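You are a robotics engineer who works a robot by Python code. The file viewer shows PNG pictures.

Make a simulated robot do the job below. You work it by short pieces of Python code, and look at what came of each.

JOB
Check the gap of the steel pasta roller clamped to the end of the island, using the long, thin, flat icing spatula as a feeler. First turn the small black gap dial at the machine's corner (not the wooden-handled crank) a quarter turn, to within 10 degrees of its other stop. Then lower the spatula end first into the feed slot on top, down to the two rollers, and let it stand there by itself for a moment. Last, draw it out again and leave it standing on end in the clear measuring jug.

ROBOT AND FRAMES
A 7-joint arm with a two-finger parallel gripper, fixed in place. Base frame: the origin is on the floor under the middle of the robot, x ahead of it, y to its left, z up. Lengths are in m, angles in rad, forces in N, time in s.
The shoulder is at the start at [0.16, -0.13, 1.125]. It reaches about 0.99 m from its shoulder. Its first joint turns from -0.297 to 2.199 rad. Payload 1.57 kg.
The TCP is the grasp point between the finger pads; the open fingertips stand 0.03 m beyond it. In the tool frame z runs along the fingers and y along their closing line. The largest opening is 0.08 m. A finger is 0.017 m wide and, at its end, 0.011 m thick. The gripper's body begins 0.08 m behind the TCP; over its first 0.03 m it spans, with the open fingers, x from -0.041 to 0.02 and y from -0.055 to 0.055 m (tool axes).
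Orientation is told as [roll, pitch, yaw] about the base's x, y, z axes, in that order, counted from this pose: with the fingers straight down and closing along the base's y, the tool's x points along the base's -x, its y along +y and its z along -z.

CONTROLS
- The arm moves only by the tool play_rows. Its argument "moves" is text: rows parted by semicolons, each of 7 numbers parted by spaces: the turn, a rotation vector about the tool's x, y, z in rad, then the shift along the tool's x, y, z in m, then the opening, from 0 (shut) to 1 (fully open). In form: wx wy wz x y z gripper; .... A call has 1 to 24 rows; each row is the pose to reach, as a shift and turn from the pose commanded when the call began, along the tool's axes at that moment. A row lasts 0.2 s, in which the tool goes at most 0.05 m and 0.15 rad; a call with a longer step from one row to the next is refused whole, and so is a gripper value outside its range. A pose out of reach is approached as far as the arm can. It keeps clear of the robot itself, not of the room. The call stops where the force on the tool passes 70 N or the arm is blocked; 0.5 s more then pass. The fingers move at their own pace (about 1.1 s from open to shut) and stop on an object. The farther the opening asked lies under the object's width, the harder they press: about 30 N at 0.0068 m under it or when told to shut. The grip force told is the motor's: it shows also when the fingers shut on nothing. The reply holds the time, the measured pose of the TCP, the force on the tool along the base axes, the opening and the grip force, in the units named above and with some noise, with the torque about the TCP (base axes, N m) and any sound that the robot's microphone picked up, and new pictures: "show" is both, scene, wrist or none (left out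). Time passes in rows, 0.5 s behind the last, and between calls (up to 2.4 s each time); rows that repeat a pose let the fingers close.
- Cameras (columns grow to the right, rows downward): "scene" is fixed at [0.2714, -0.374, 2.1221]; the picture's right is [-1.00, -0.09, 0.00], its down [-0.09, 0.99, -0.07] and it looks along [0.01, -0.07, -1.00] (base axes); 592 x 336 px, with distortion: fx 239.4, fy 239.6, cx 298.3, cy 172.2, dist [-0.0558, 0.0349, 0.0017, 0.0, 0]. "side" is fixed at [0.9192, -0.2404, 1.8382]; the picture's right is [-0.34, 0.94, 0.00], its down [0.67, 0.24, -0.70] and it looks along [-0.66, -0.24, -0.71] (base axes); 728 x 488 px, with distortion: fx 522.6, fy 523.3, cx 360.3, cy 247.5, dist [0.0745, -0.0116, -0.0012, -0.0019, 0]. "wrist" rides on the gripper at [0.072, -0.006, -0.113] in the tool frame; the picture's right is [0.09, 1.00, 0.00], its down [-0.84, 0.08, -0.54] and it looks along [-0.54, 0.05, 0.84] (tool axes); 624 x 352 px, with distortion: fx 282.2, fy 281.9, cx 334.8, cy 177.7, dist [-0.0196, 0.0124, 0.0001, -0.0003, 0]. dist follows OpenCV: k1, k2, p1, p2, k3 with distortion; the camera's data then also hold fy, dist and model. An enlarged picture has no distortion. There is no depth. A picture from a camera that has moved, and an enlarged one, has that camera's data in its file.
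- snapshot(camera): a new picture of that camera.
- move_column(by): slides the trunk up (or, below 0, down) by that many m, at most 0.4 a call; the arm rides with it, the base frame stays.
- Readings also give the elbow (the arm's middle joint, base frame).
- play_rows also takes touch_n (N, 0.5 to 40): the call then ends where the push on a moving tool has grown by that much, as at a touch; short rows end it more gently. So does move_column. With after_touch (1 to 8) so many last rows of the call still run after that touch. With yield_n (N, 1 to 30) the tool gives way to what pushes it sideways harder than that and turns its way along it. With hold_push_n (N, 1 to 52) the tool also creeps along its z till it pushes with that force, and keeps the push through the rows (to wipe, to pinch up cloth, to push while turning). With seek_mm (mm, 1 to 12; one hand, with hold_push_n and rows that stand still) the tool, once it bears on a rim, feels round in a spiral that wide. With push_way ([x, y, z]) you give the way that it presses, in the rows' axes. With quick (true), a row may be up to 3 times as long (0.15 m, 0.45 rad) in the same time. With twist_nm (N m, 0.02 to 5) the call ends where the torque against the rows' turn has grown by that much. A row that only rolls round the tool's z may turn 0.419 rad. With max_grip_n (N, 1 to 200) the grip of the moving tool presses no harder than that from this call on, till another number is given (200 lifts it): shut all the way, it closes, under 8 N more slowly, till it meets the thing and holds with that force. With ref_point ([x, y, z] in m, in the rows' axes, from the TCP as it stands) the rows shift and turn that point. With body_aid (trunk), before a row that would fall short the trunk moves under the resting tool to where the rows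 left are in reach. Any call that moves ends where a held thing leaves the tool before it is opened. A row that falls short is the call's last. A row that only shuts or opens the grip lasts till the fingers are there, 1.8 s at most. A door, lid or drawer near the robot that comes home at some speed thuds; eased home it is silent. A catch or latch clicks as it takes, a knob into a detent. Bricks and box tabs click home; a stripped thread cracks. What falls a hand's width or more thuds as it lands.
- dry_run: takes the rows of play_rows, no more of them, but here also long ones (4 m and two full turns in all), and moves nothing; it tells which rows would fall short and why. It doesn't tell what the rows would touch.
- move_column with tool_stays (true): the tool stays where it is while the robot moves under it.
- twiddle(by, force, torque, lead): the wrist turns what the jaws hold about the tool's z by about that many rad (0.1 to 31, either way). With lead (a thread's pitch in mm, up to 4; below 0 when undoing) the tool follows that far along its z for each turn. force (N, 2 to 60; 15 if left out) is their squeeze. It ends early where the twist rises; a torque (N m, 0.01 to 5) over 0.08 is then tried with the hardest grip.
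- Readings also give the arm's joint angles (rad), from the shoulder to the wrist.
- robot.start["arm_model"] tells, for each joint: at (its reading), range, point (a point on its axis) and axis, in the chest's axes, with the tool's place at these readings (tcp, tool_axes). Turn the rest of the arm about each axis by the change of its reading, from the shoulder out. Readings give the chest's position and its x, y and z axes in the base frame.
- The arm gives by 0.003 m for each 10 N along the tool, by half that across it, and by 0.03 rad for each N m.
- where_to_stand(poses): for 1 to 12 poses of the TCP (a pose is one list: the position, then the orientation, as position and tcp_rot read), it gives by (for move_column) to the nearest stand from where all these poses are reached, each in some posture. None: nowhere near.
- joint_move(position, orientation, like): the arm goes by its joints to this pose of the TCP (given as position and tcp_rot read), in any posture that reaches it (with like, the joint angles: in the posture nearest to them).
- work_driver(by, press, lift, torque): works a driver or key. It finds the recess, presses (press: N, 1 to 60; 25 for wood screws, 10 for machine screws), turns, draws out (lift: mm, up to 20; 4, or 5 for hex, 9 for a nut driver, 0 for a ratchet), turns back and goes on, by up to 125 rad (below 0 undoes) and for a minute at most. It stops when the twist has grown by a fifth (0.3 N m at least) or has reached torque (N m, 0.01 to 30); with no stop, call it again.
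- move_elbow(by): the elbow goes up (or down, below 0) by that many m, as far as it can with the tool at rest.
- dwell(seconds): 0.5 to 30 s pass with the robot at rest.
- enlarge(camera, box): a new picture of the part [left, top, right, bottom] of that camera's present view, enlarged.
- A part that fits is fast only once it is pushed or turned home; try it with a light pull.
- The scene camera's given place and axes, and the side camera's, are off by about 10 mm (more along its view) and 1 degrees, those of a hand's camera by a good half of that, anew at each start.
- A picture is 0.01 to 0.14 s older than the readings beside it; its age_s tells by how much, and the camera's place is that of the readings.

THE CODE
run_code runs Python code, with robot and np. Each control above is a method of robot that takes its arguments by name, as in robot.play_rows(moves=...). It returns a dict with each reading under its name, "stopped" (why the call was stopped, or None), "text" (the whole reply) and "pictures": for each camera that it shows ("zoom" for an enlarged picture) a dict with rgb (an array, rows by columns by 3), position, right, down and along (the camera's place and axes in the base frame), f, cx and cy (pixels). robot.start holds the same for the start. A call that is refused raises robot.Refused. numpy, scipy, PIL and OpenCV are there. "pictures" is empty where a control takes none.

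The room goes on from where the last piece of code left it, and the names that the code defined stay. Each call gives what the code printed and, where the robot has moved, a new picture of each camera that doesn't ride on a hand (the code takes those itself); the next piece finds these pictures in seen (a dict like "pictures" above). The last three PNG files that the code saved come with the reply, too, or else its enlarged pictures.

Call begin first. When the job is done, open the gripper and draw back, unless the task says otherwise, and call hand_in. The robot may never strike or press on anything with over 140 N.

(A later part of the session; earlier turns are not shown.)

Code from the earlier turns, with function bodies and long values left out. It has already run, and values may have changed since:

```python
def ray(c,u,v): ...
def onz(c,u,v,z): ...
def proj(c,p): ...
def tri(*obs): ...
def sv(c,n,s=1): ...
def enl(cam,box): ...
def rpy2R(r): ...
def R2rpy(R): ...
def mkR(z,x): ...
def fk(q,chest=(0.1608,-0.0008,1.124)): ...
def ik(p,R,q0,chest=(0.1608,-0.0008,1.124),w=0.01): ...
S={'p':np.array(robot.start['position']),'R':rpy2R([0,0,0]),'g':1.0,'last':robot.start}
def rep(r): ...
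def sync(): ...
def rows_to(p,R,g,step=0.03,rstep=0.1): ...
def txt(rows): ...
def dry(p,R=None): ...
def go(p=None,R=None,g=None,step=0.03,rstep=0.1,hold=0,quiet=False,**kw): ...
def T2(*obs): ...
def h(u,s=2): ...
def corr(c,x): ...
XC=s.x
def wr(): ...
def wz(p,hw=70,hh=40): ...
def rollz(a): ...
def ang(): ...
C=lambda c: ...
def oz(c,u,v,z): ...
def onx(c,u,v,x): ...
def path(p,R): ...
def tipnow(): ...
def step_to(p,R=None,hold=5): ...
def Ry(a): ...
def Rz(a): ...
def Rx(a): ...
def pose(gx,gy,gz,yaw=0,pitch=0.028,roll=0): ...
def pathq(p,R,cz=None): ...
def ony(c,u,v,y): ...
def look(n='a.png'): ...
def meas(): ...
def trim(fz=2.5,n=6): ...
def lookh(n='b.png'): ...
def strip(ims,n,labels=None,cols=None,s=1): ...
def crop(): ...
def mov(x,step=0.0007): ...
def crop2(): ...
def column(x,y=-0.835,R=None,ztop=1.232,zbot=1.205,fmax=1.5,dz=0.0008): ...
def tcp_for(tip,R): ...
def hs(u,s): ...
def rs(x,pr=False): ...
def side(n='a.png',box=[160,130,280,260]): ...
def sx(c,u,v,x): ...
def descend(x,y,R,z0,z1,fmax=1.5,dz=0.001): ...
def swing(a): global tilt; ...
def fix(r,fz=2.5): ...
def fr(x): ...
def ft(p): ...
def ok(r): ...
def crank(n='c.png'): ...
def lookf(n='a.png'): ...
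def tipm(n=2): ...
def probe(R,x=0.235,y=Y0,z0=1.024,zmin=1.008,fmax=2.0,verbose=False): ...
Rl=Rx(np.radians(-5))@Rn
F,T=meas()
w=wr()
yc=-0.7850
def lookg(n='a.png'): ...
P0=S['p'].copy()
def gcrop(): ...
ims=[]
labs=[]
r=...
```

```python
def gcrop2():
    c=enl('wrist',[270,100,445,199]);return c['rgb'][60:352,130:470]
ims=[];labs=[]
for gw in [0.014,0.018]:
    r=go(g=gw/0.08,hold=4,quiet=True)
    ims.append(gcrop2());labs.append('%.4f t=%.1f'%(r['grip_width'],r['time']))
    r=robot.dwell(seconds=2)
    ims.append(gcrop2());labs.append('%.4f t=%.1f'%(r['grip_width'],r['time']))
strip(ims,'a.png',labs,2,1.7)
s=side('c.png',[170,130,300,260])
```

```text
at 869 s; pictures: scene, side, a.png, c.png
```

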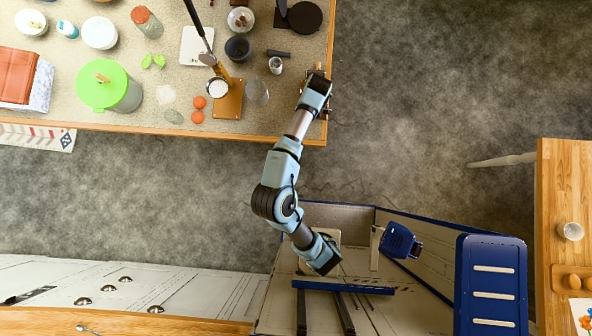

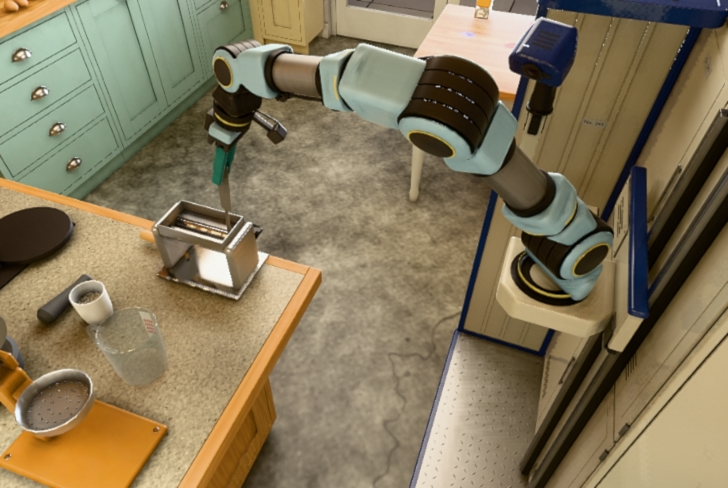

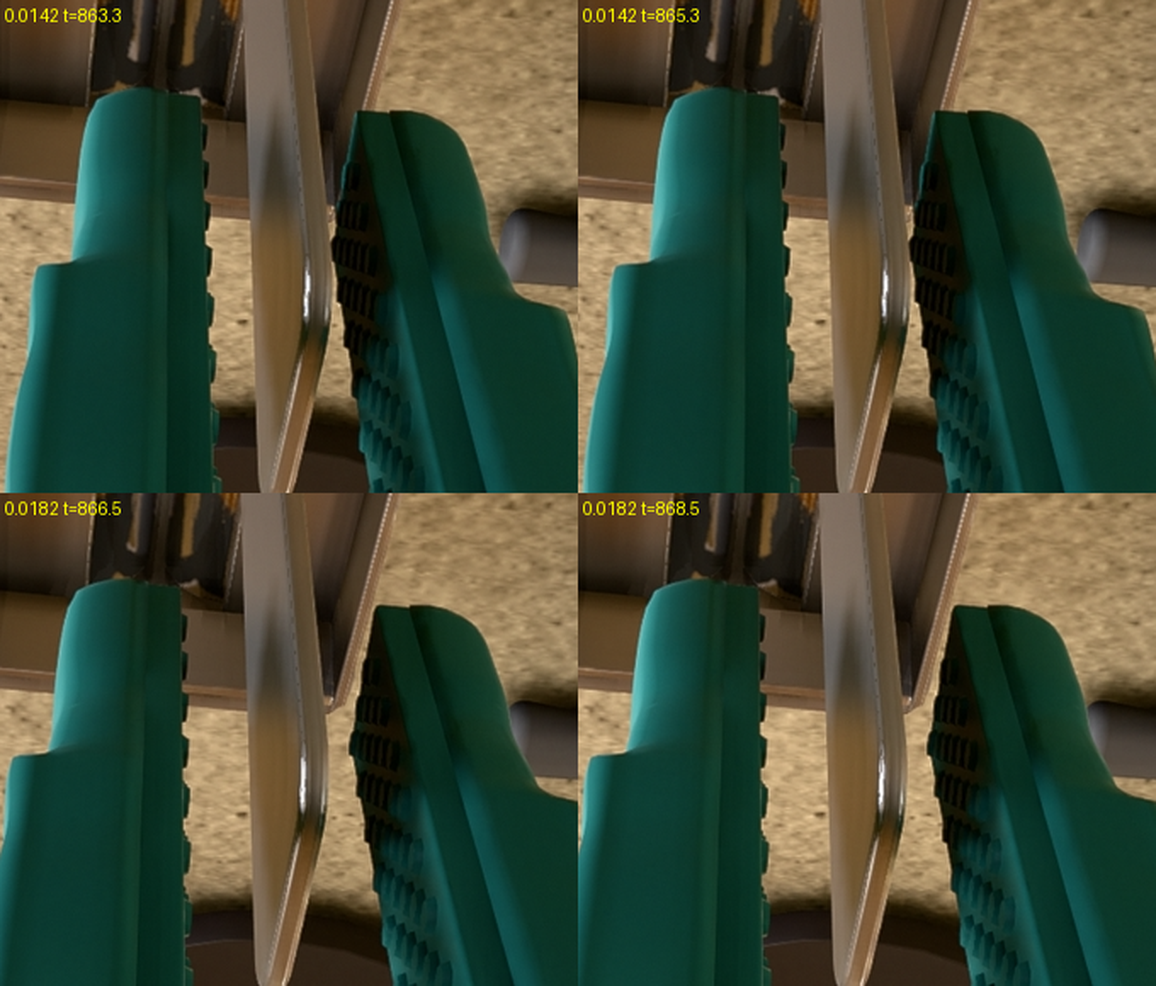

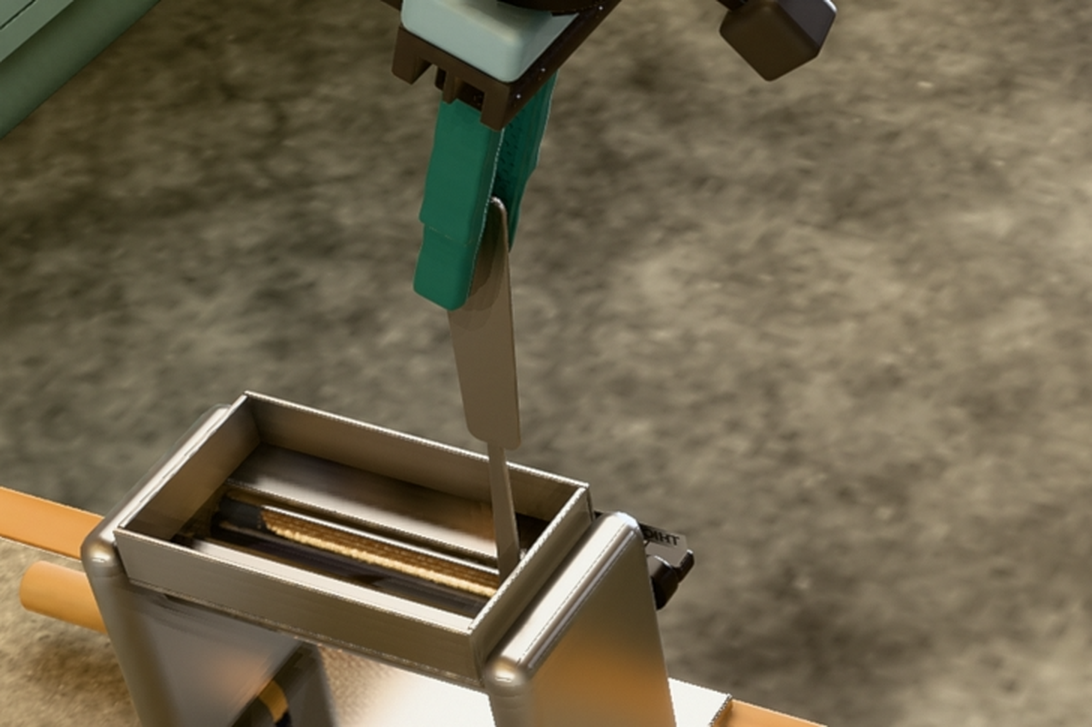

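```python
ims=[];labs=[]
for gw,tw in [(0.030,6),(0.08,4)]:
    r=go(g=gw/0.08,hold=5,quiet=True)
    ims.append(gcrop2());labs.append('%.4f t=%.1f'%(r['grip_width'],r['time']))
    r=robot.dwell(seconds=tw)
    ims.append(gcrop2());labs.append('%.4f t=%.1f'%(r['grip_width'],r['time']))
    if gw<0.05:
        dif=np.abs(ims[-1][:,130:210].astype(float)-ims[-2][:,130:210]).mean();print('diff',dif)
        if dif>10: break
strip(ims,'a.png',labs,2,1.7)
s=side('c.png',[170,130,300,260]);w=wr();sv(w,'w.png',2)
```

```text
diff 12.155287356321839
at 876 s; pictures: scene, side, a.png, c.png, w.png
```

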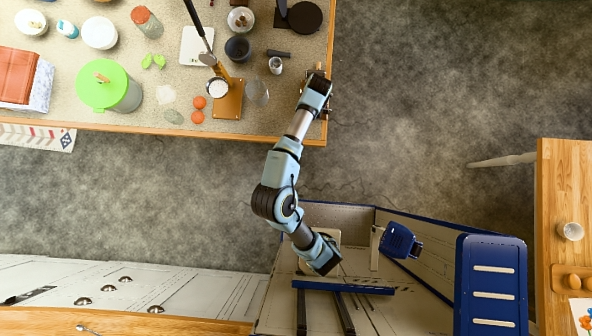

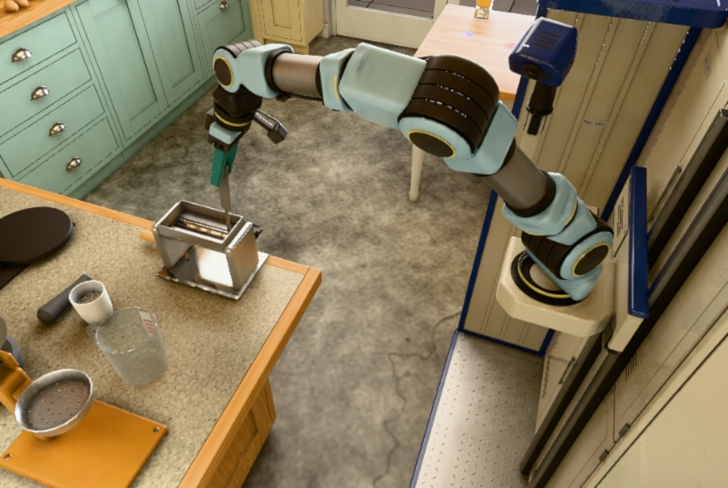

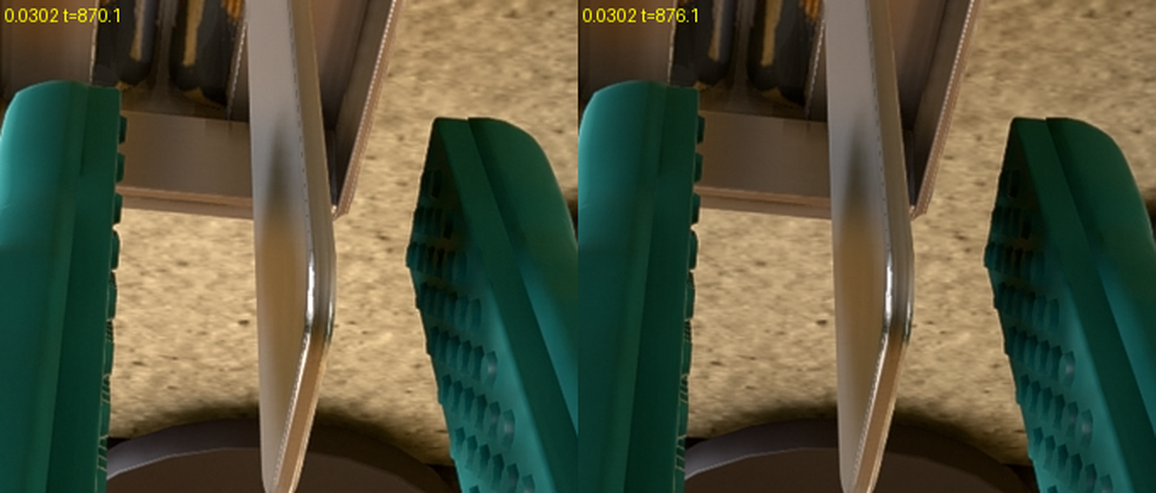

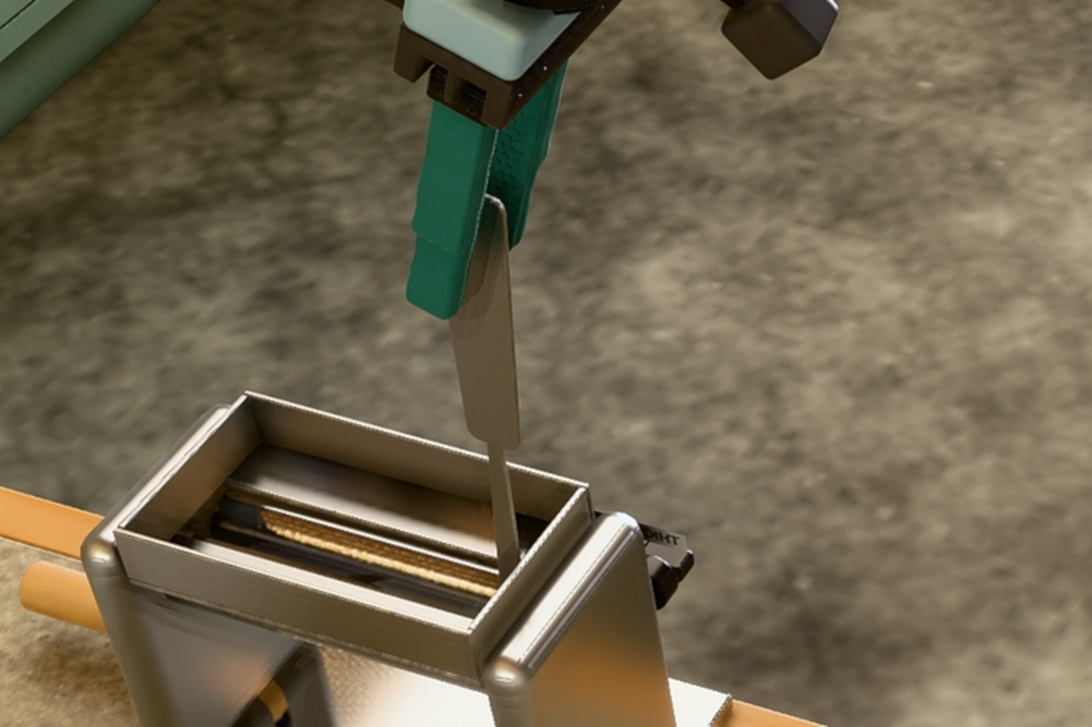

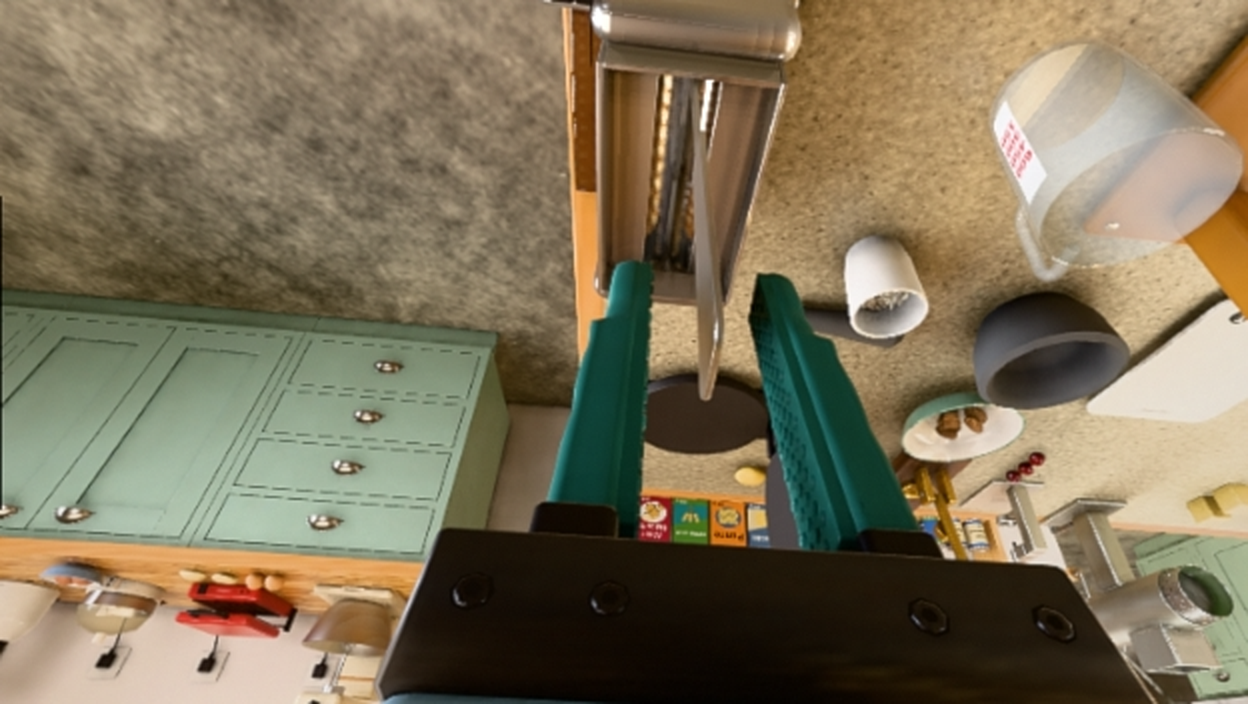

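```python
Pst=S['p'].copy();Rst=S['R'].copy()
r=go(g=1.0,hold=4,quiet=True)
r=go(Pst-0.08*Rst[:,2],step=0.01,hold=1,quiet=True)
r=robot.dwell(seconds=4);print(r['time'])
s=side('c.png',[160,110,310,260]);w=wr();sv(w,'w.png',2)
Rh=mkR([0,-1,0],[0,0,-1]);print(Rh)
print(dry([0.237,-0.765,1.228],Rh));print(dry([0.236,-0.778,1.085],Rh))
```

```text
884.3
[[ 0.  1.  0.]
 [ 0.  0. -1.]
 [-1.  0.  0.]]
every row is in reach
None
every row is in reach
None
at 884 s; pictures: scene, side, c.png, w.png
```

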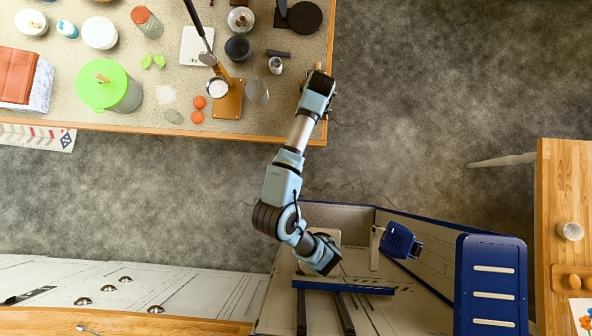

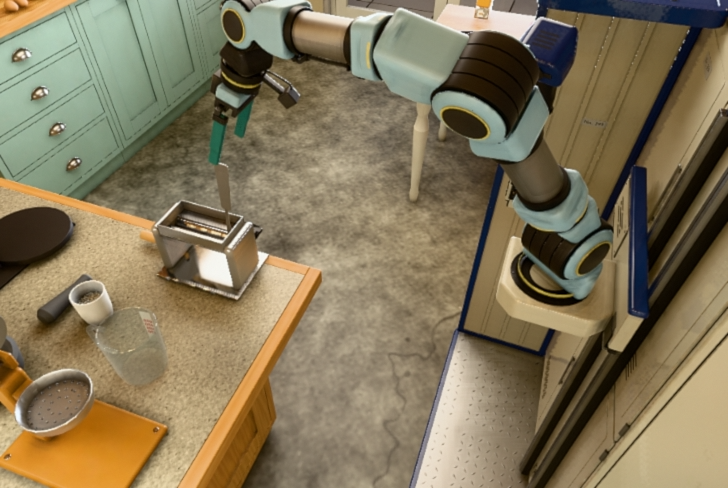

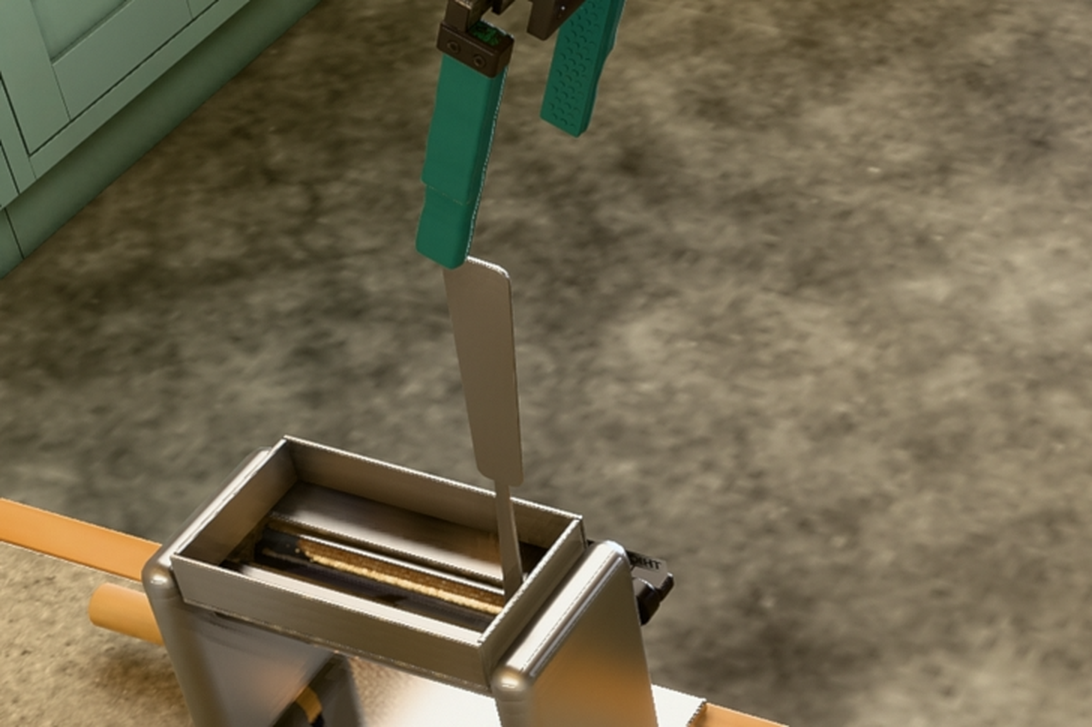

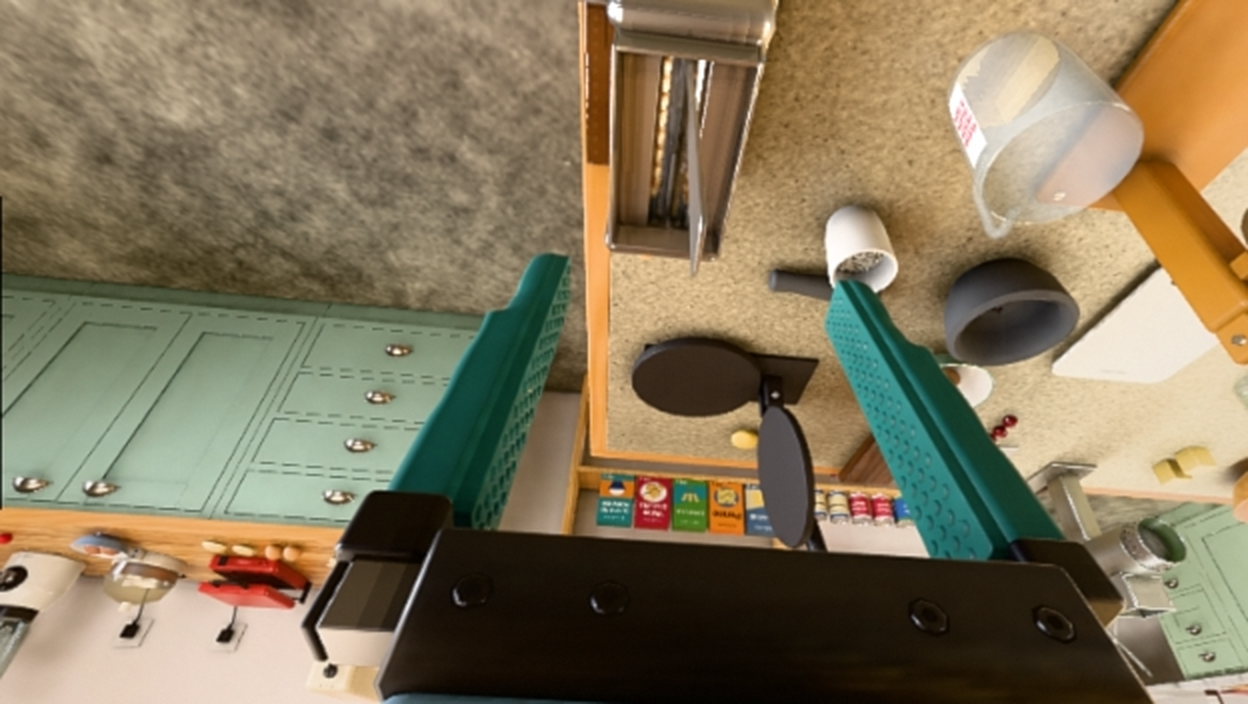

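```python
a5=np.radians(5)
Rh=mkR([0,-np.cos(a5),np.sin(a5)],[0,0,-1])
dry([0.237,-0.725,1.29],Rh)
r=go([0.237,-0.725,1.29],Rh,step=0.02,rstep=0.08)
print(r['joint angles'],r['elbow'],r['chest position'])
dry([0.237,-0.73,1.13],Rh)
```

```text
every row is in reach
t 889.0 pos [0.2355, -0.7226, 1.289] rpy [3.14, -1.482, 1.578] F [0.6, -0.3, 0.4] T [0.0, 0.03, 0.0] w 0.0799 gf 0.1 stop None
  q [1.227, 0.337, -0.162, 2.306, 0.208, -1.154, -0.047] elb [0.2116, -0.2948, 1.5656] chest [0.1605, -0.0005, 1.1958]
   {"joints allow a turn about the tool's z of": [3.491, -5.236]}
[1.227, 0.337, -0.162, 2.306, 0.208, -1.154, -0.047] [0.2116, -0.2948, 1.5656] [0.1605, -0.0005, 1.1958]
every row is in reach
at 889 s; pictures: scene, side
```

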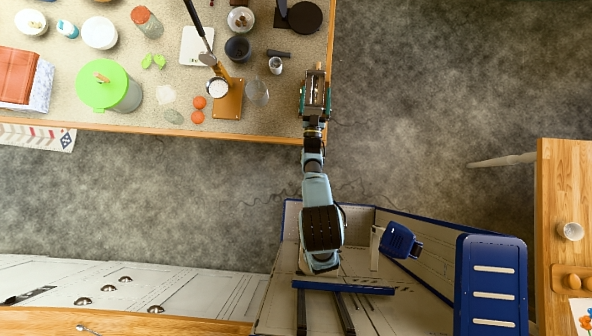

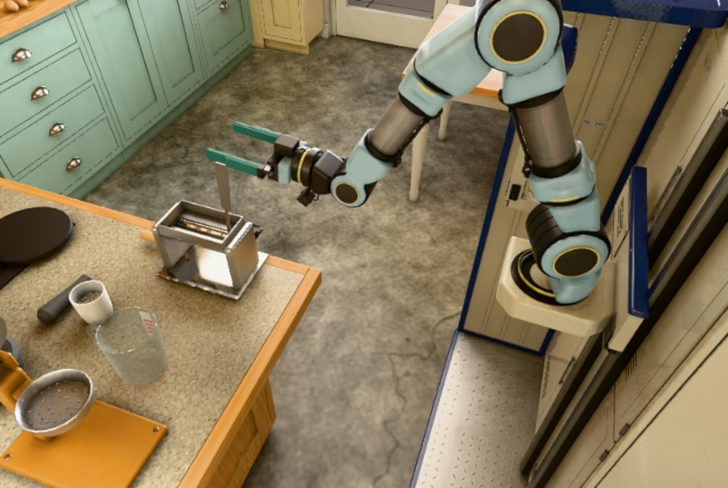

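```python
r=go([0.237,-0.73,1.13],Rh,step=0.02,quiet=True)
r=go([0.237,-0.745,1.095],Rh,step=0.008,hold=2,touch_n=5)
s=side('c.png',[170,130,330,280]);w=wr();sv(w,'w.png',2)
```

```text
t 893.3 pos [0.2369, -0.743, 1.093] rpy [3.14, -1.484, 1.578] F [0.2, 0.2, 0.4] T [0.0, -0.01, 0.03] w 0.0799 gf 0.0 stop None
  q [1.262, 0.873, -0.131, 2.208, 0.225, -1.571, 0.084] elb [0.2561, -0.4458, 1.4256] chest [0.1597, -0.0004, 1.1966]
   {'mean force': [-0.31, 0.33, -0.55], "joints allow a turn about the tool's z of": [3.84, -4.712]}
at 893 s; pictures: scene, side, c.png, w.png
```

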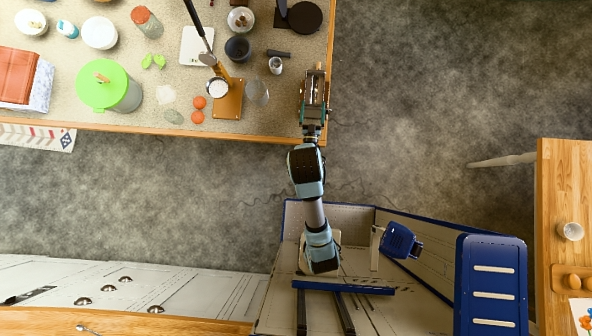

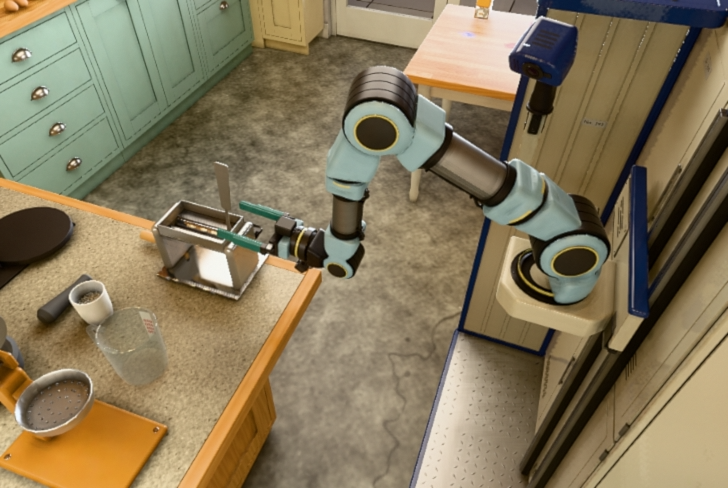

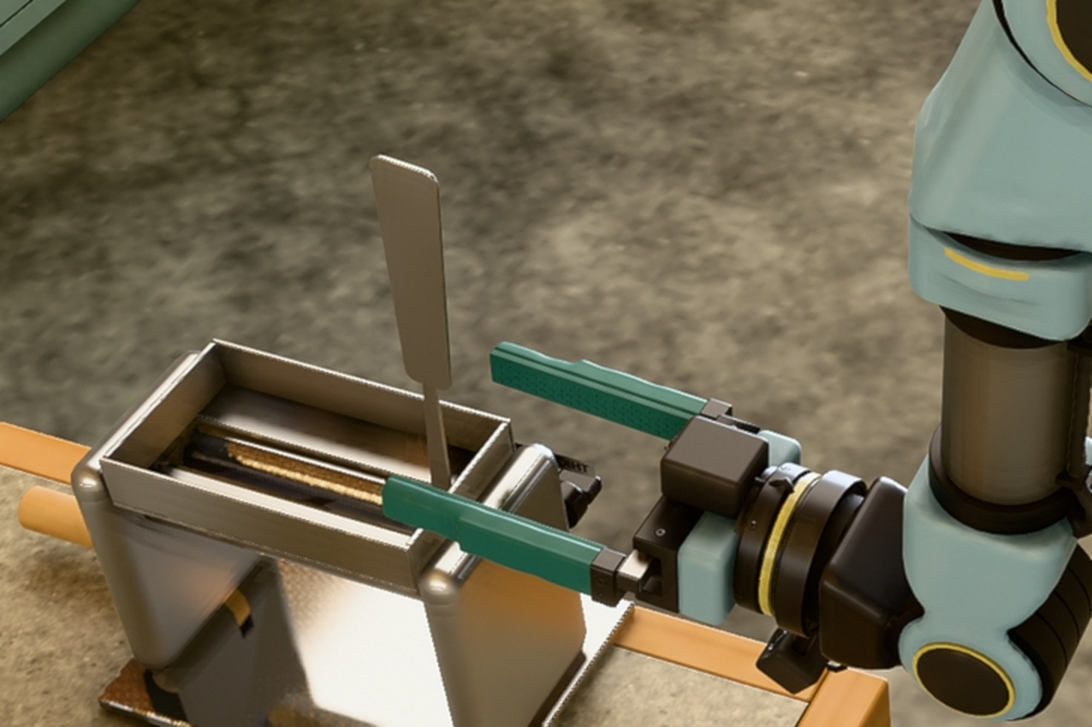

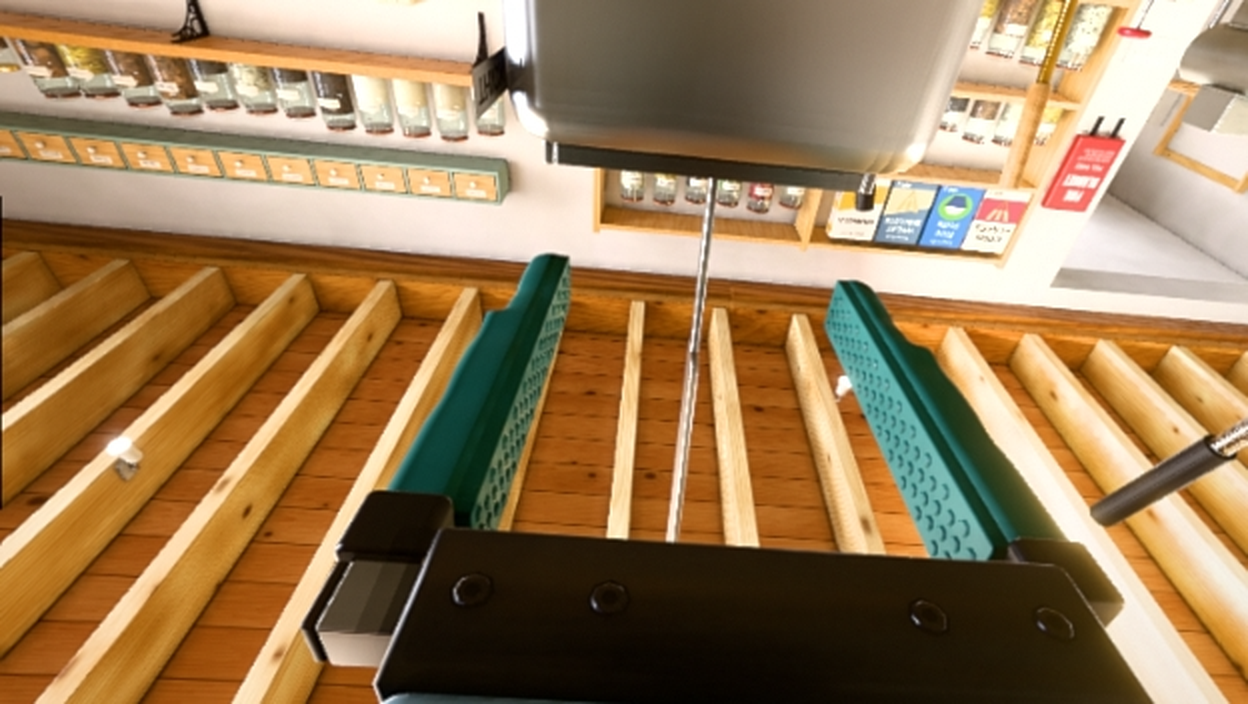

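```python
r=go([0.2365,-0.778,1.085],Rh,g=0.035/0.08,step=0.006,hold=3,touch_n=5)
c=corr(enl('wrist',[270,90,445,189]),XC);sv(c,'a.png',2)
s=side('c.png',[170,130,330,280])
```

```text
t 895.5 pos [0.2359, -0.774, 1.0838] rpy [3.137, -1.477, 1.569] F [0.1, 0.9, 1.0] T [0.01, 0.03, -0.02] w 0.035 gf 0.1 stop None
  q [1.274, 0.918, -0.138, 2.1, 0.225, -1.517, 0.079] elb [0.2551, -0.4628, 1.409] chest [0.1597, -0.0004, 1.1966]
   {'mean force': [-0.18, -0.17, 0.09], "joints allow a turn about the tool's z of": [3.84, -4.538]}
at 896 s; pictures: scene, side, a.png, c.png
```

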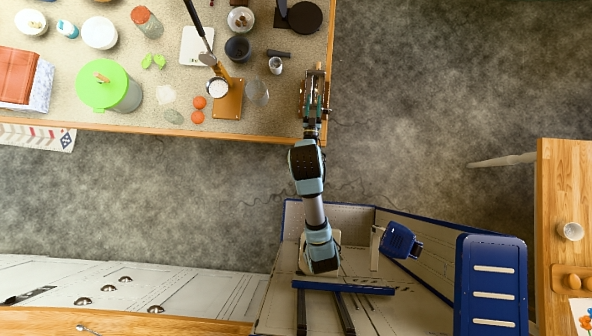

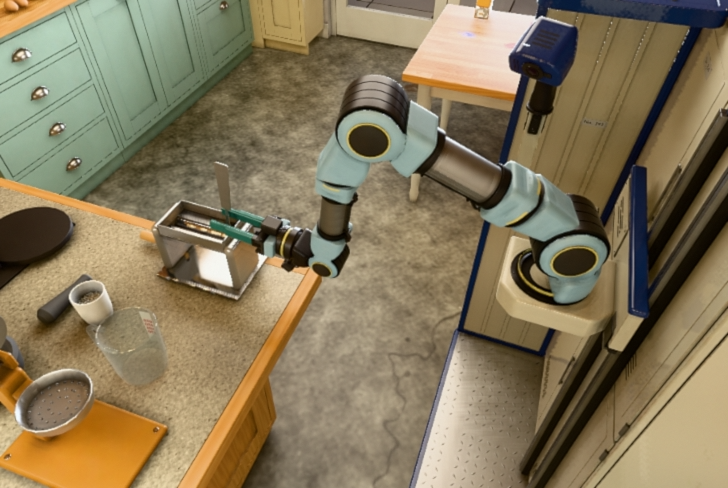

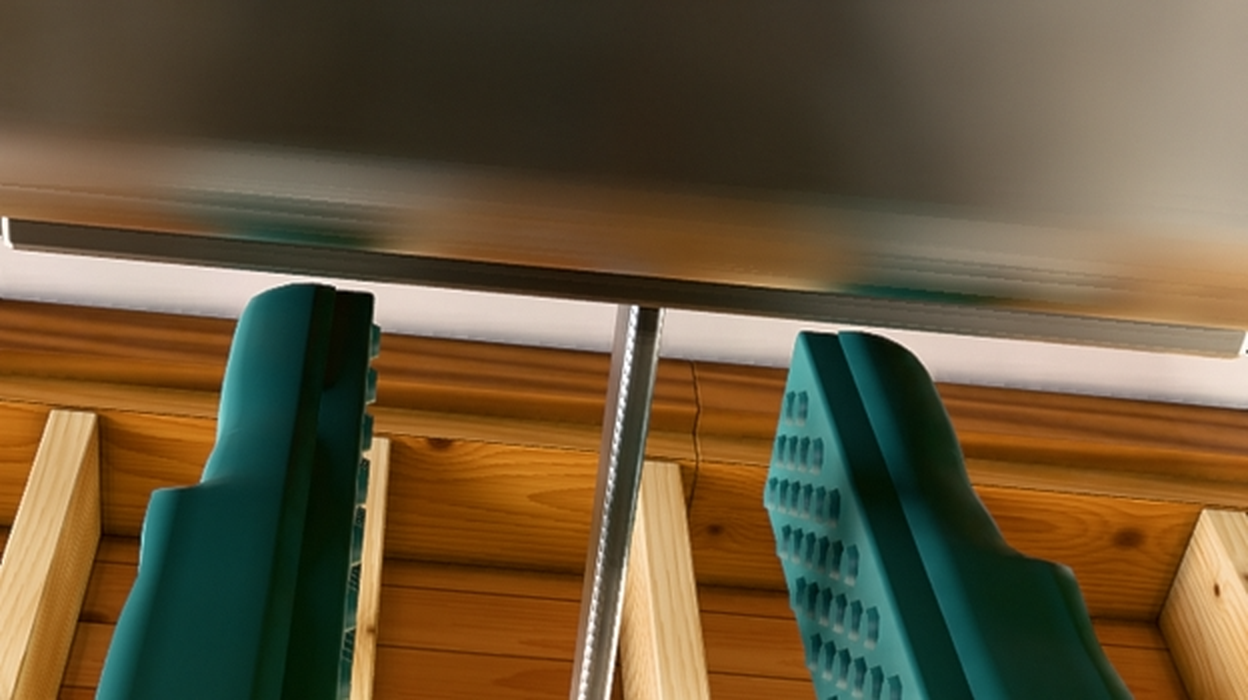

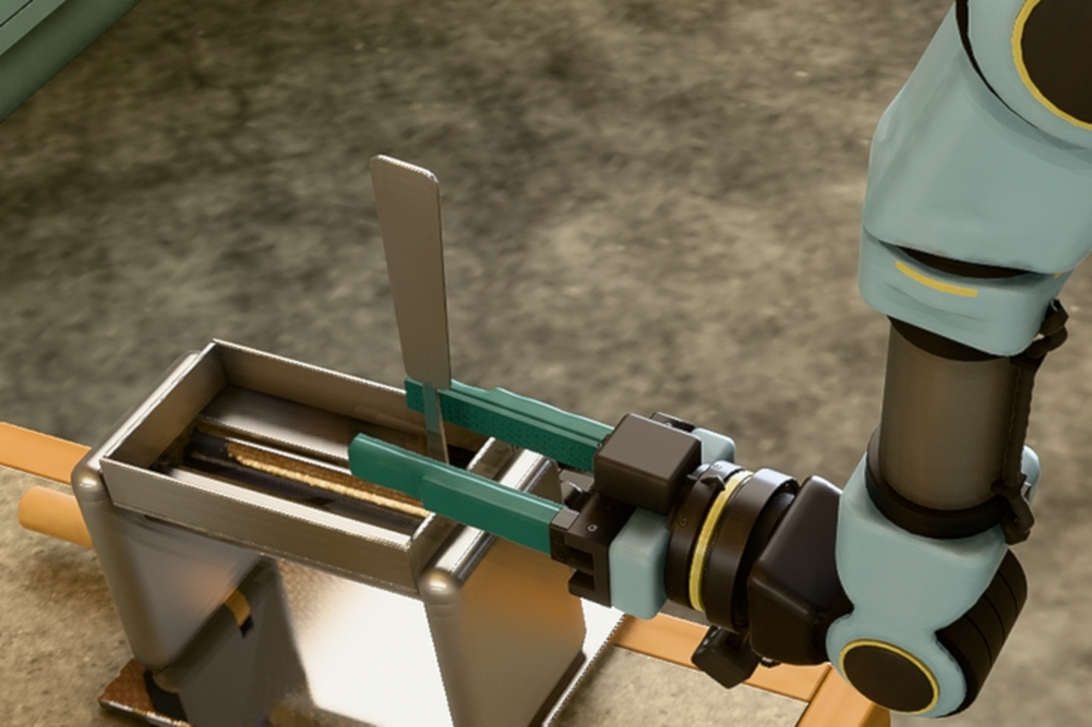

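```python
r=S['last'];P=np.array(r['position']);Q=rpy2R(r['tcp_rot'])
def toolpt(c,u,v,zt,s=2):
    o_,d_=ray(c,hs(u,s),hs(v,s));o_=Q.T@(o_-P);d_=Q.T@d_;return o_+d_*(zt-o_[2])/d_[2]
for u,v in [(638,320),(621,480),(597,680)]: print(toolpt(c,u,v,-0.002))
print('fingertip inner corners',toolpt(c,373,293,0.03),toolpt(c,801,332,0.03))
```

```text
[ 0.0221  0.0018 -0.002 ]
[ 0.0098  0.0023 -0.002 ]
[-0.0074  0.0028 -0.002 ]
fingertip inner corners [ 0.0084 -0.0165  0.03  ] [0.0082 0.02   0.03  ]
at 896 s; pictures: none, as the robot has not moved
```

```python
r=go(g=0.014/0.08,hold=2,quiet=True);print(r['grip_width'],r['mean force'])
r=go(g=0.0,hold=4);
c=corr(enl('wrist',[270,90,445,189]),XC);sv(c,'a.png',2)
if r['grip_width']>0.002:
    r=go(S['p']+[0,-0.003,0.012],step=0.003,hold=2)
    r=go(S['p']+[0,0,0.07],step=0.015,hold=2)
s=side('c.png',[150,90,330,260])
```

```text
0.0138 [0.14, 0.13, -0.3]
t 898.1 pos [0.2359, -0.7741, 1.084] rpy [-3.092, -1.477, 1.519] F [-3.0, -0.7, 0.4] T [-0.02, 0.14, 0.01] w 0.0029 gf 29.6 stop None
  q [1.272, 0.918, -0.14, 2.1, 0.225, -1.515, 0.075] elb [0.2555, -0.4598, 1.4063] chest [0.1596, -0.0005, 1.1966]
   {'mean force': [-1.31, -0.12, -0.2], "joints allow a turn about the tool's z of": [3.84, -4.538]}
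t 899.6 pos [0.2355, -0.7778, 1.0955] rpy [-3.14, -1.478, 1.566] F [0.4, 0.0, -1.0] T [0.02, -0.01, -0.02] w 0.0029 gf 30.0 stop None
  q [1.272, 0.89, -0.141, 2.1, 0.222, -1.489, 0.073] elb [0.2543, -0.4557, 1.4184] chest [0.1598, -0.0004, 1.1966]
   {'mean force': [-0.17, -0.02, -0.91], "joints allow a turn about the tool's z of": [3.84, -4.712]}
t 901.1 pos [0.236, -0.7768, 1.1656] rpy [-3.14, -1.478, 1.566] F [0.2, 0.1, -0.5] T [-0.02, -0.01, 0.0] w 0.0029 gf 29.9 stop None
  q [1.258, 0.716, -0.161, 2.149, 0.208, -1.365, 0.045] elb [0.2445, -0.4089, 1.4746] chest [0.1597, -0.0004, 1.1966]
   {'mean force': [0.24, 0.19, -0.28], "joints allow a turn about the tool's z of": [3.665, -4.887]}
at 901 s; pictures: scene, side, a.png, c.png
```

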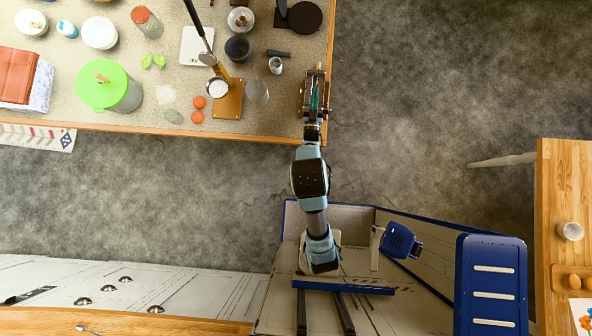

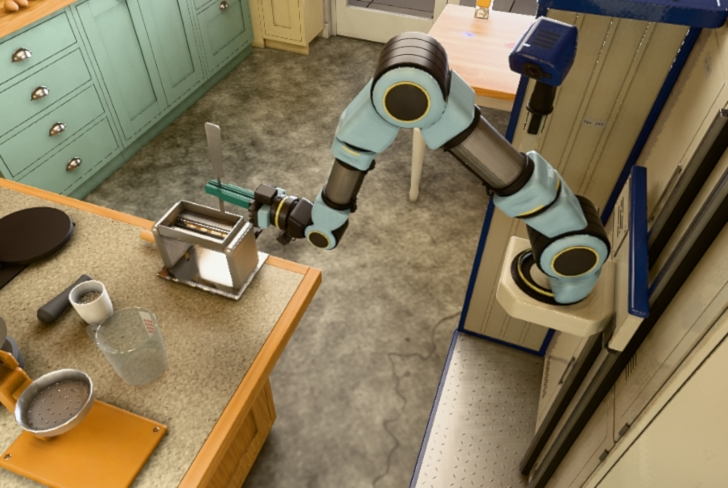

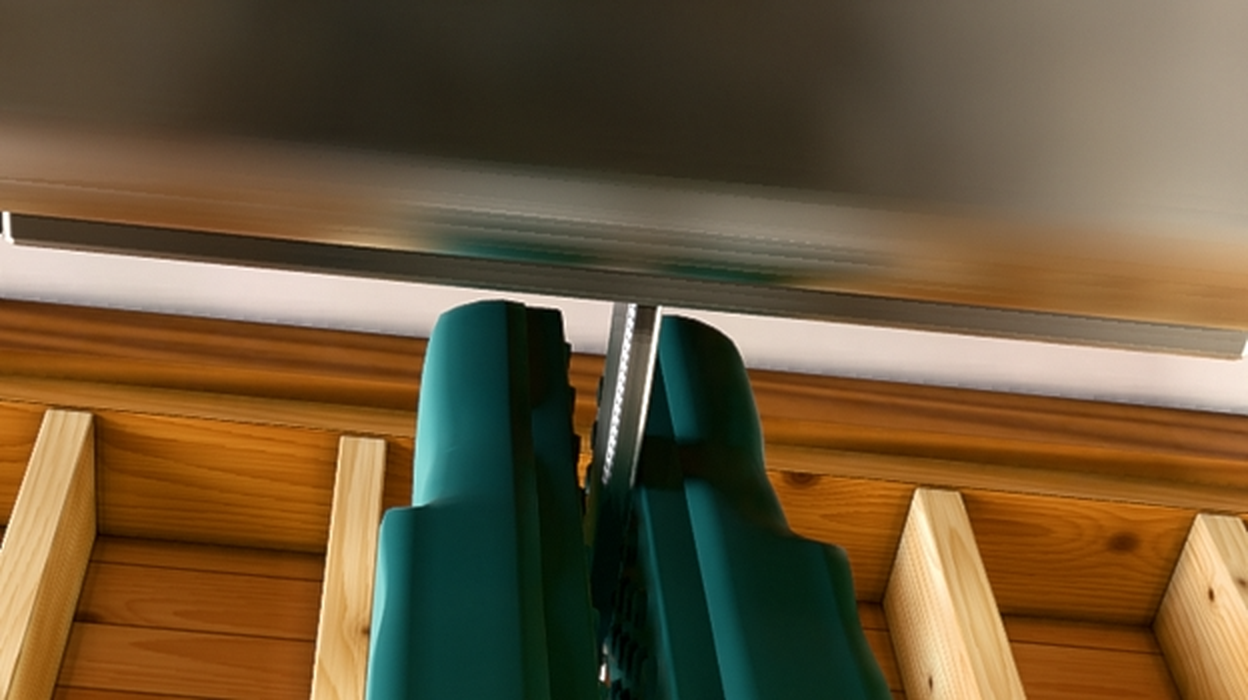

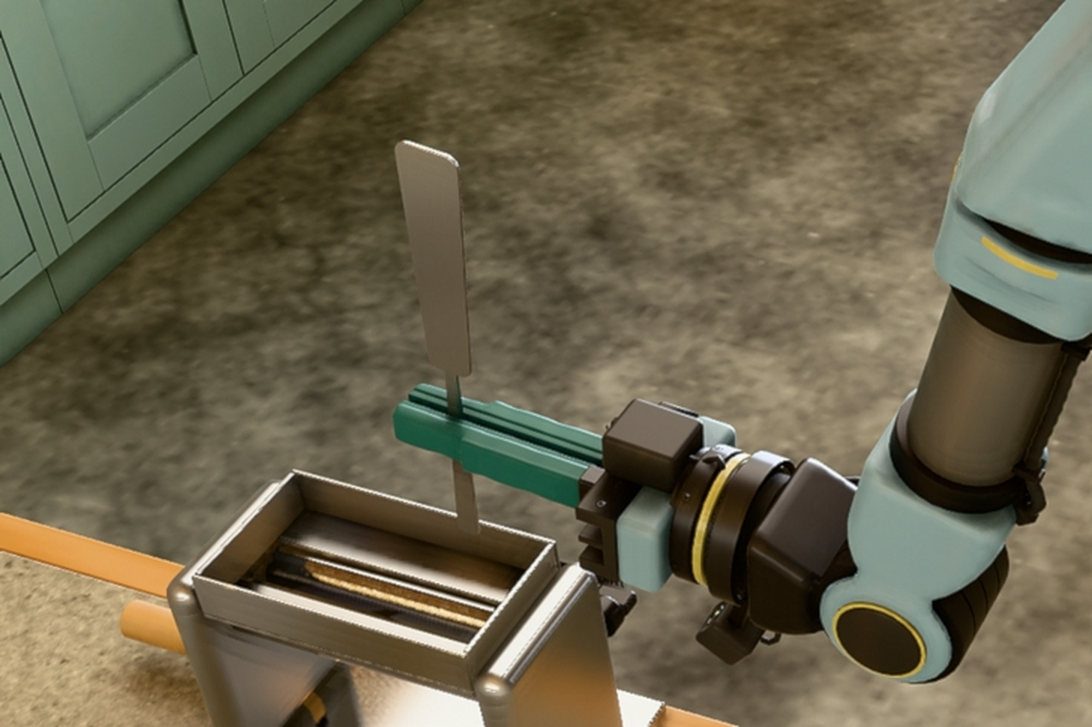

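```python
Rlev=mkR([0,-1,0],[0,0,-1])
r=go([0.236,-0.79,1.27],Rlev,step=0.02,rstep=0.05,quiet=True)
Rm=Rlev@Rz(-np.pi/2); Rb=Rlev@Rz(-np.pi+1e-4)
dry(S['p'],Rm)
r=go(None,Rm,rstep=0.12,quiet=True);print(r['joint angles'])
dry(S['p'],Rb)
r=go(None,Rb,rstep=0.12,hold=2)
print(Rb)
s=side('c.png',[140,90,330,260]);w=wr();sv(w,'w.png',2)
```

```text
every row is in reach
[0.909, 0.513, -0.597, 2.112, 0.15, -0.953, -1.377]
every row is in reach
t 909.2 pos [0.2366, -0.7861, 1.2686] rpy [-1.771, 1.569, -0.195] F [0.7, 0.0, -0.4] T [-0.01, 0.02, -0.01] w 0.0029 gf 29.9 stop None
  q [0.553, 0.749, -1.108, 2.114, 0.042, -0.913, -2.51] elb [0.3808, -0.3109, 1.479] chest [0.1599, -0.0001, 1.1957]
   {'mean force': [0.18, 0.03, -0.21], "joints allow a turn about the tool's z of": [6.283, -2.094]}
[[-0.0001 -1.      0.    ]
 [ 0.      0.     -1.    ]
 [ 1.     -0.0001  0.    ]]
at 909 s; pictures: scene, side, c.png, w.png
```

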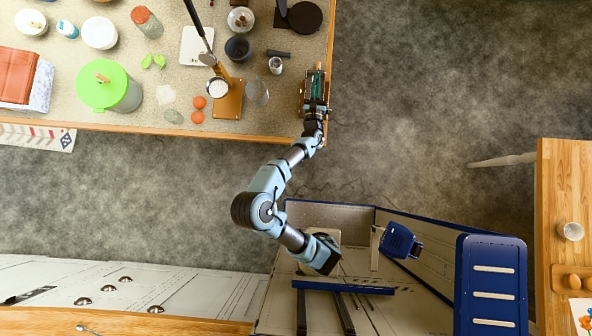

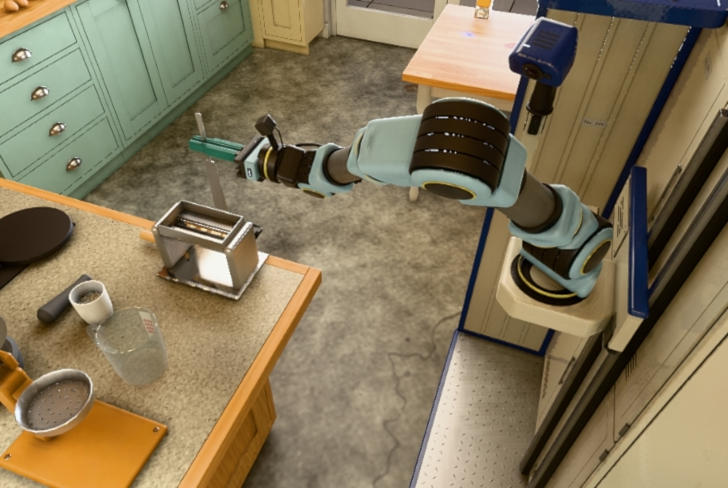

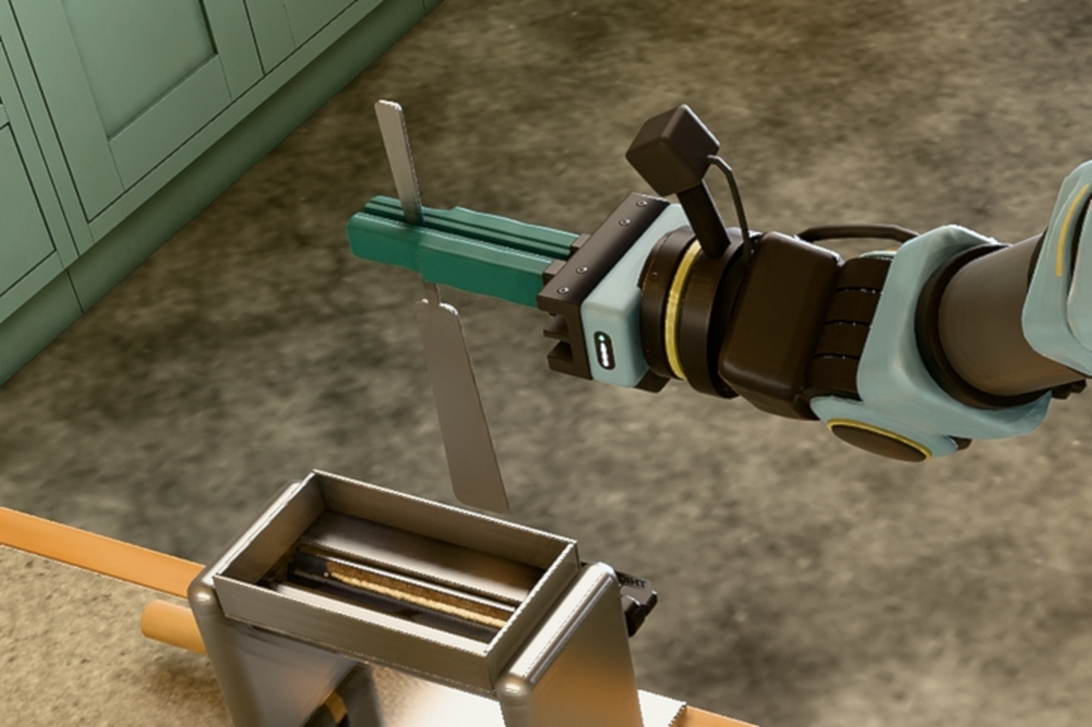

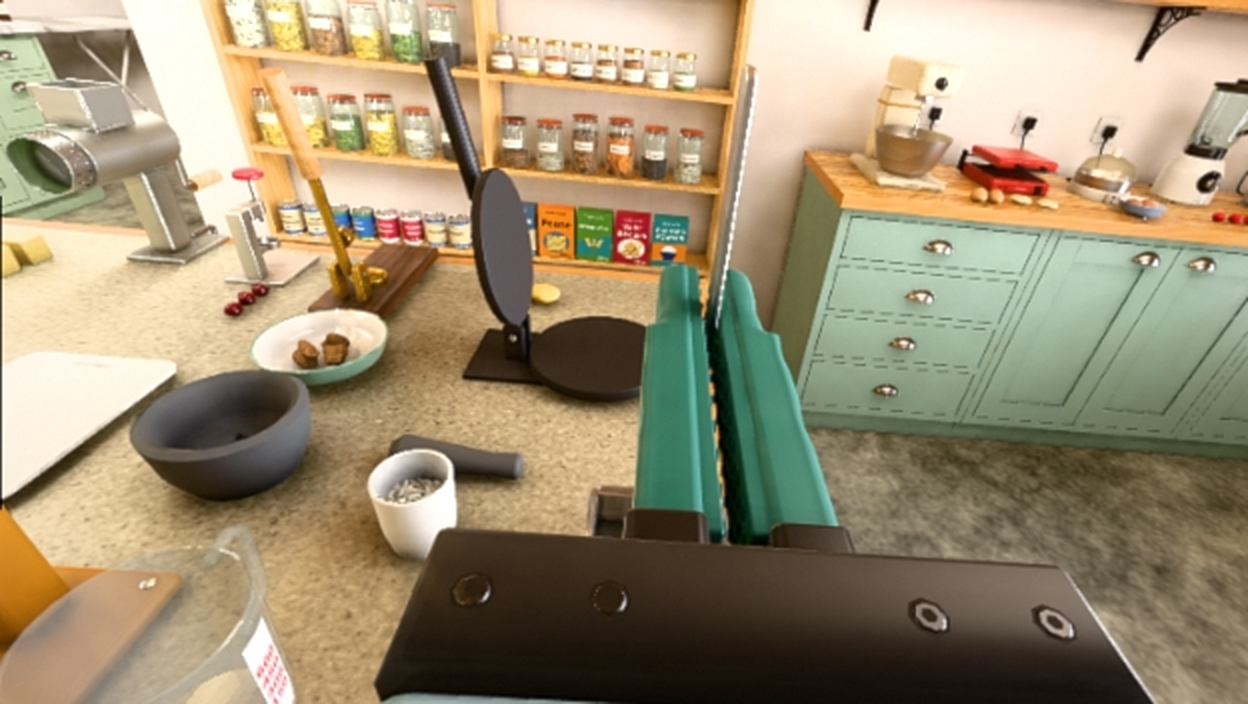

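```python
s1=side('a.png',[160,95,265,165]); s2=side('b.png',[170,150,275,220])
c=corr(enl('wrist',[290,20,465,190]),XC);sv(c,'c.png',2)
```

```text
at 909 s; pictures: a.png, b.png, c.png
```

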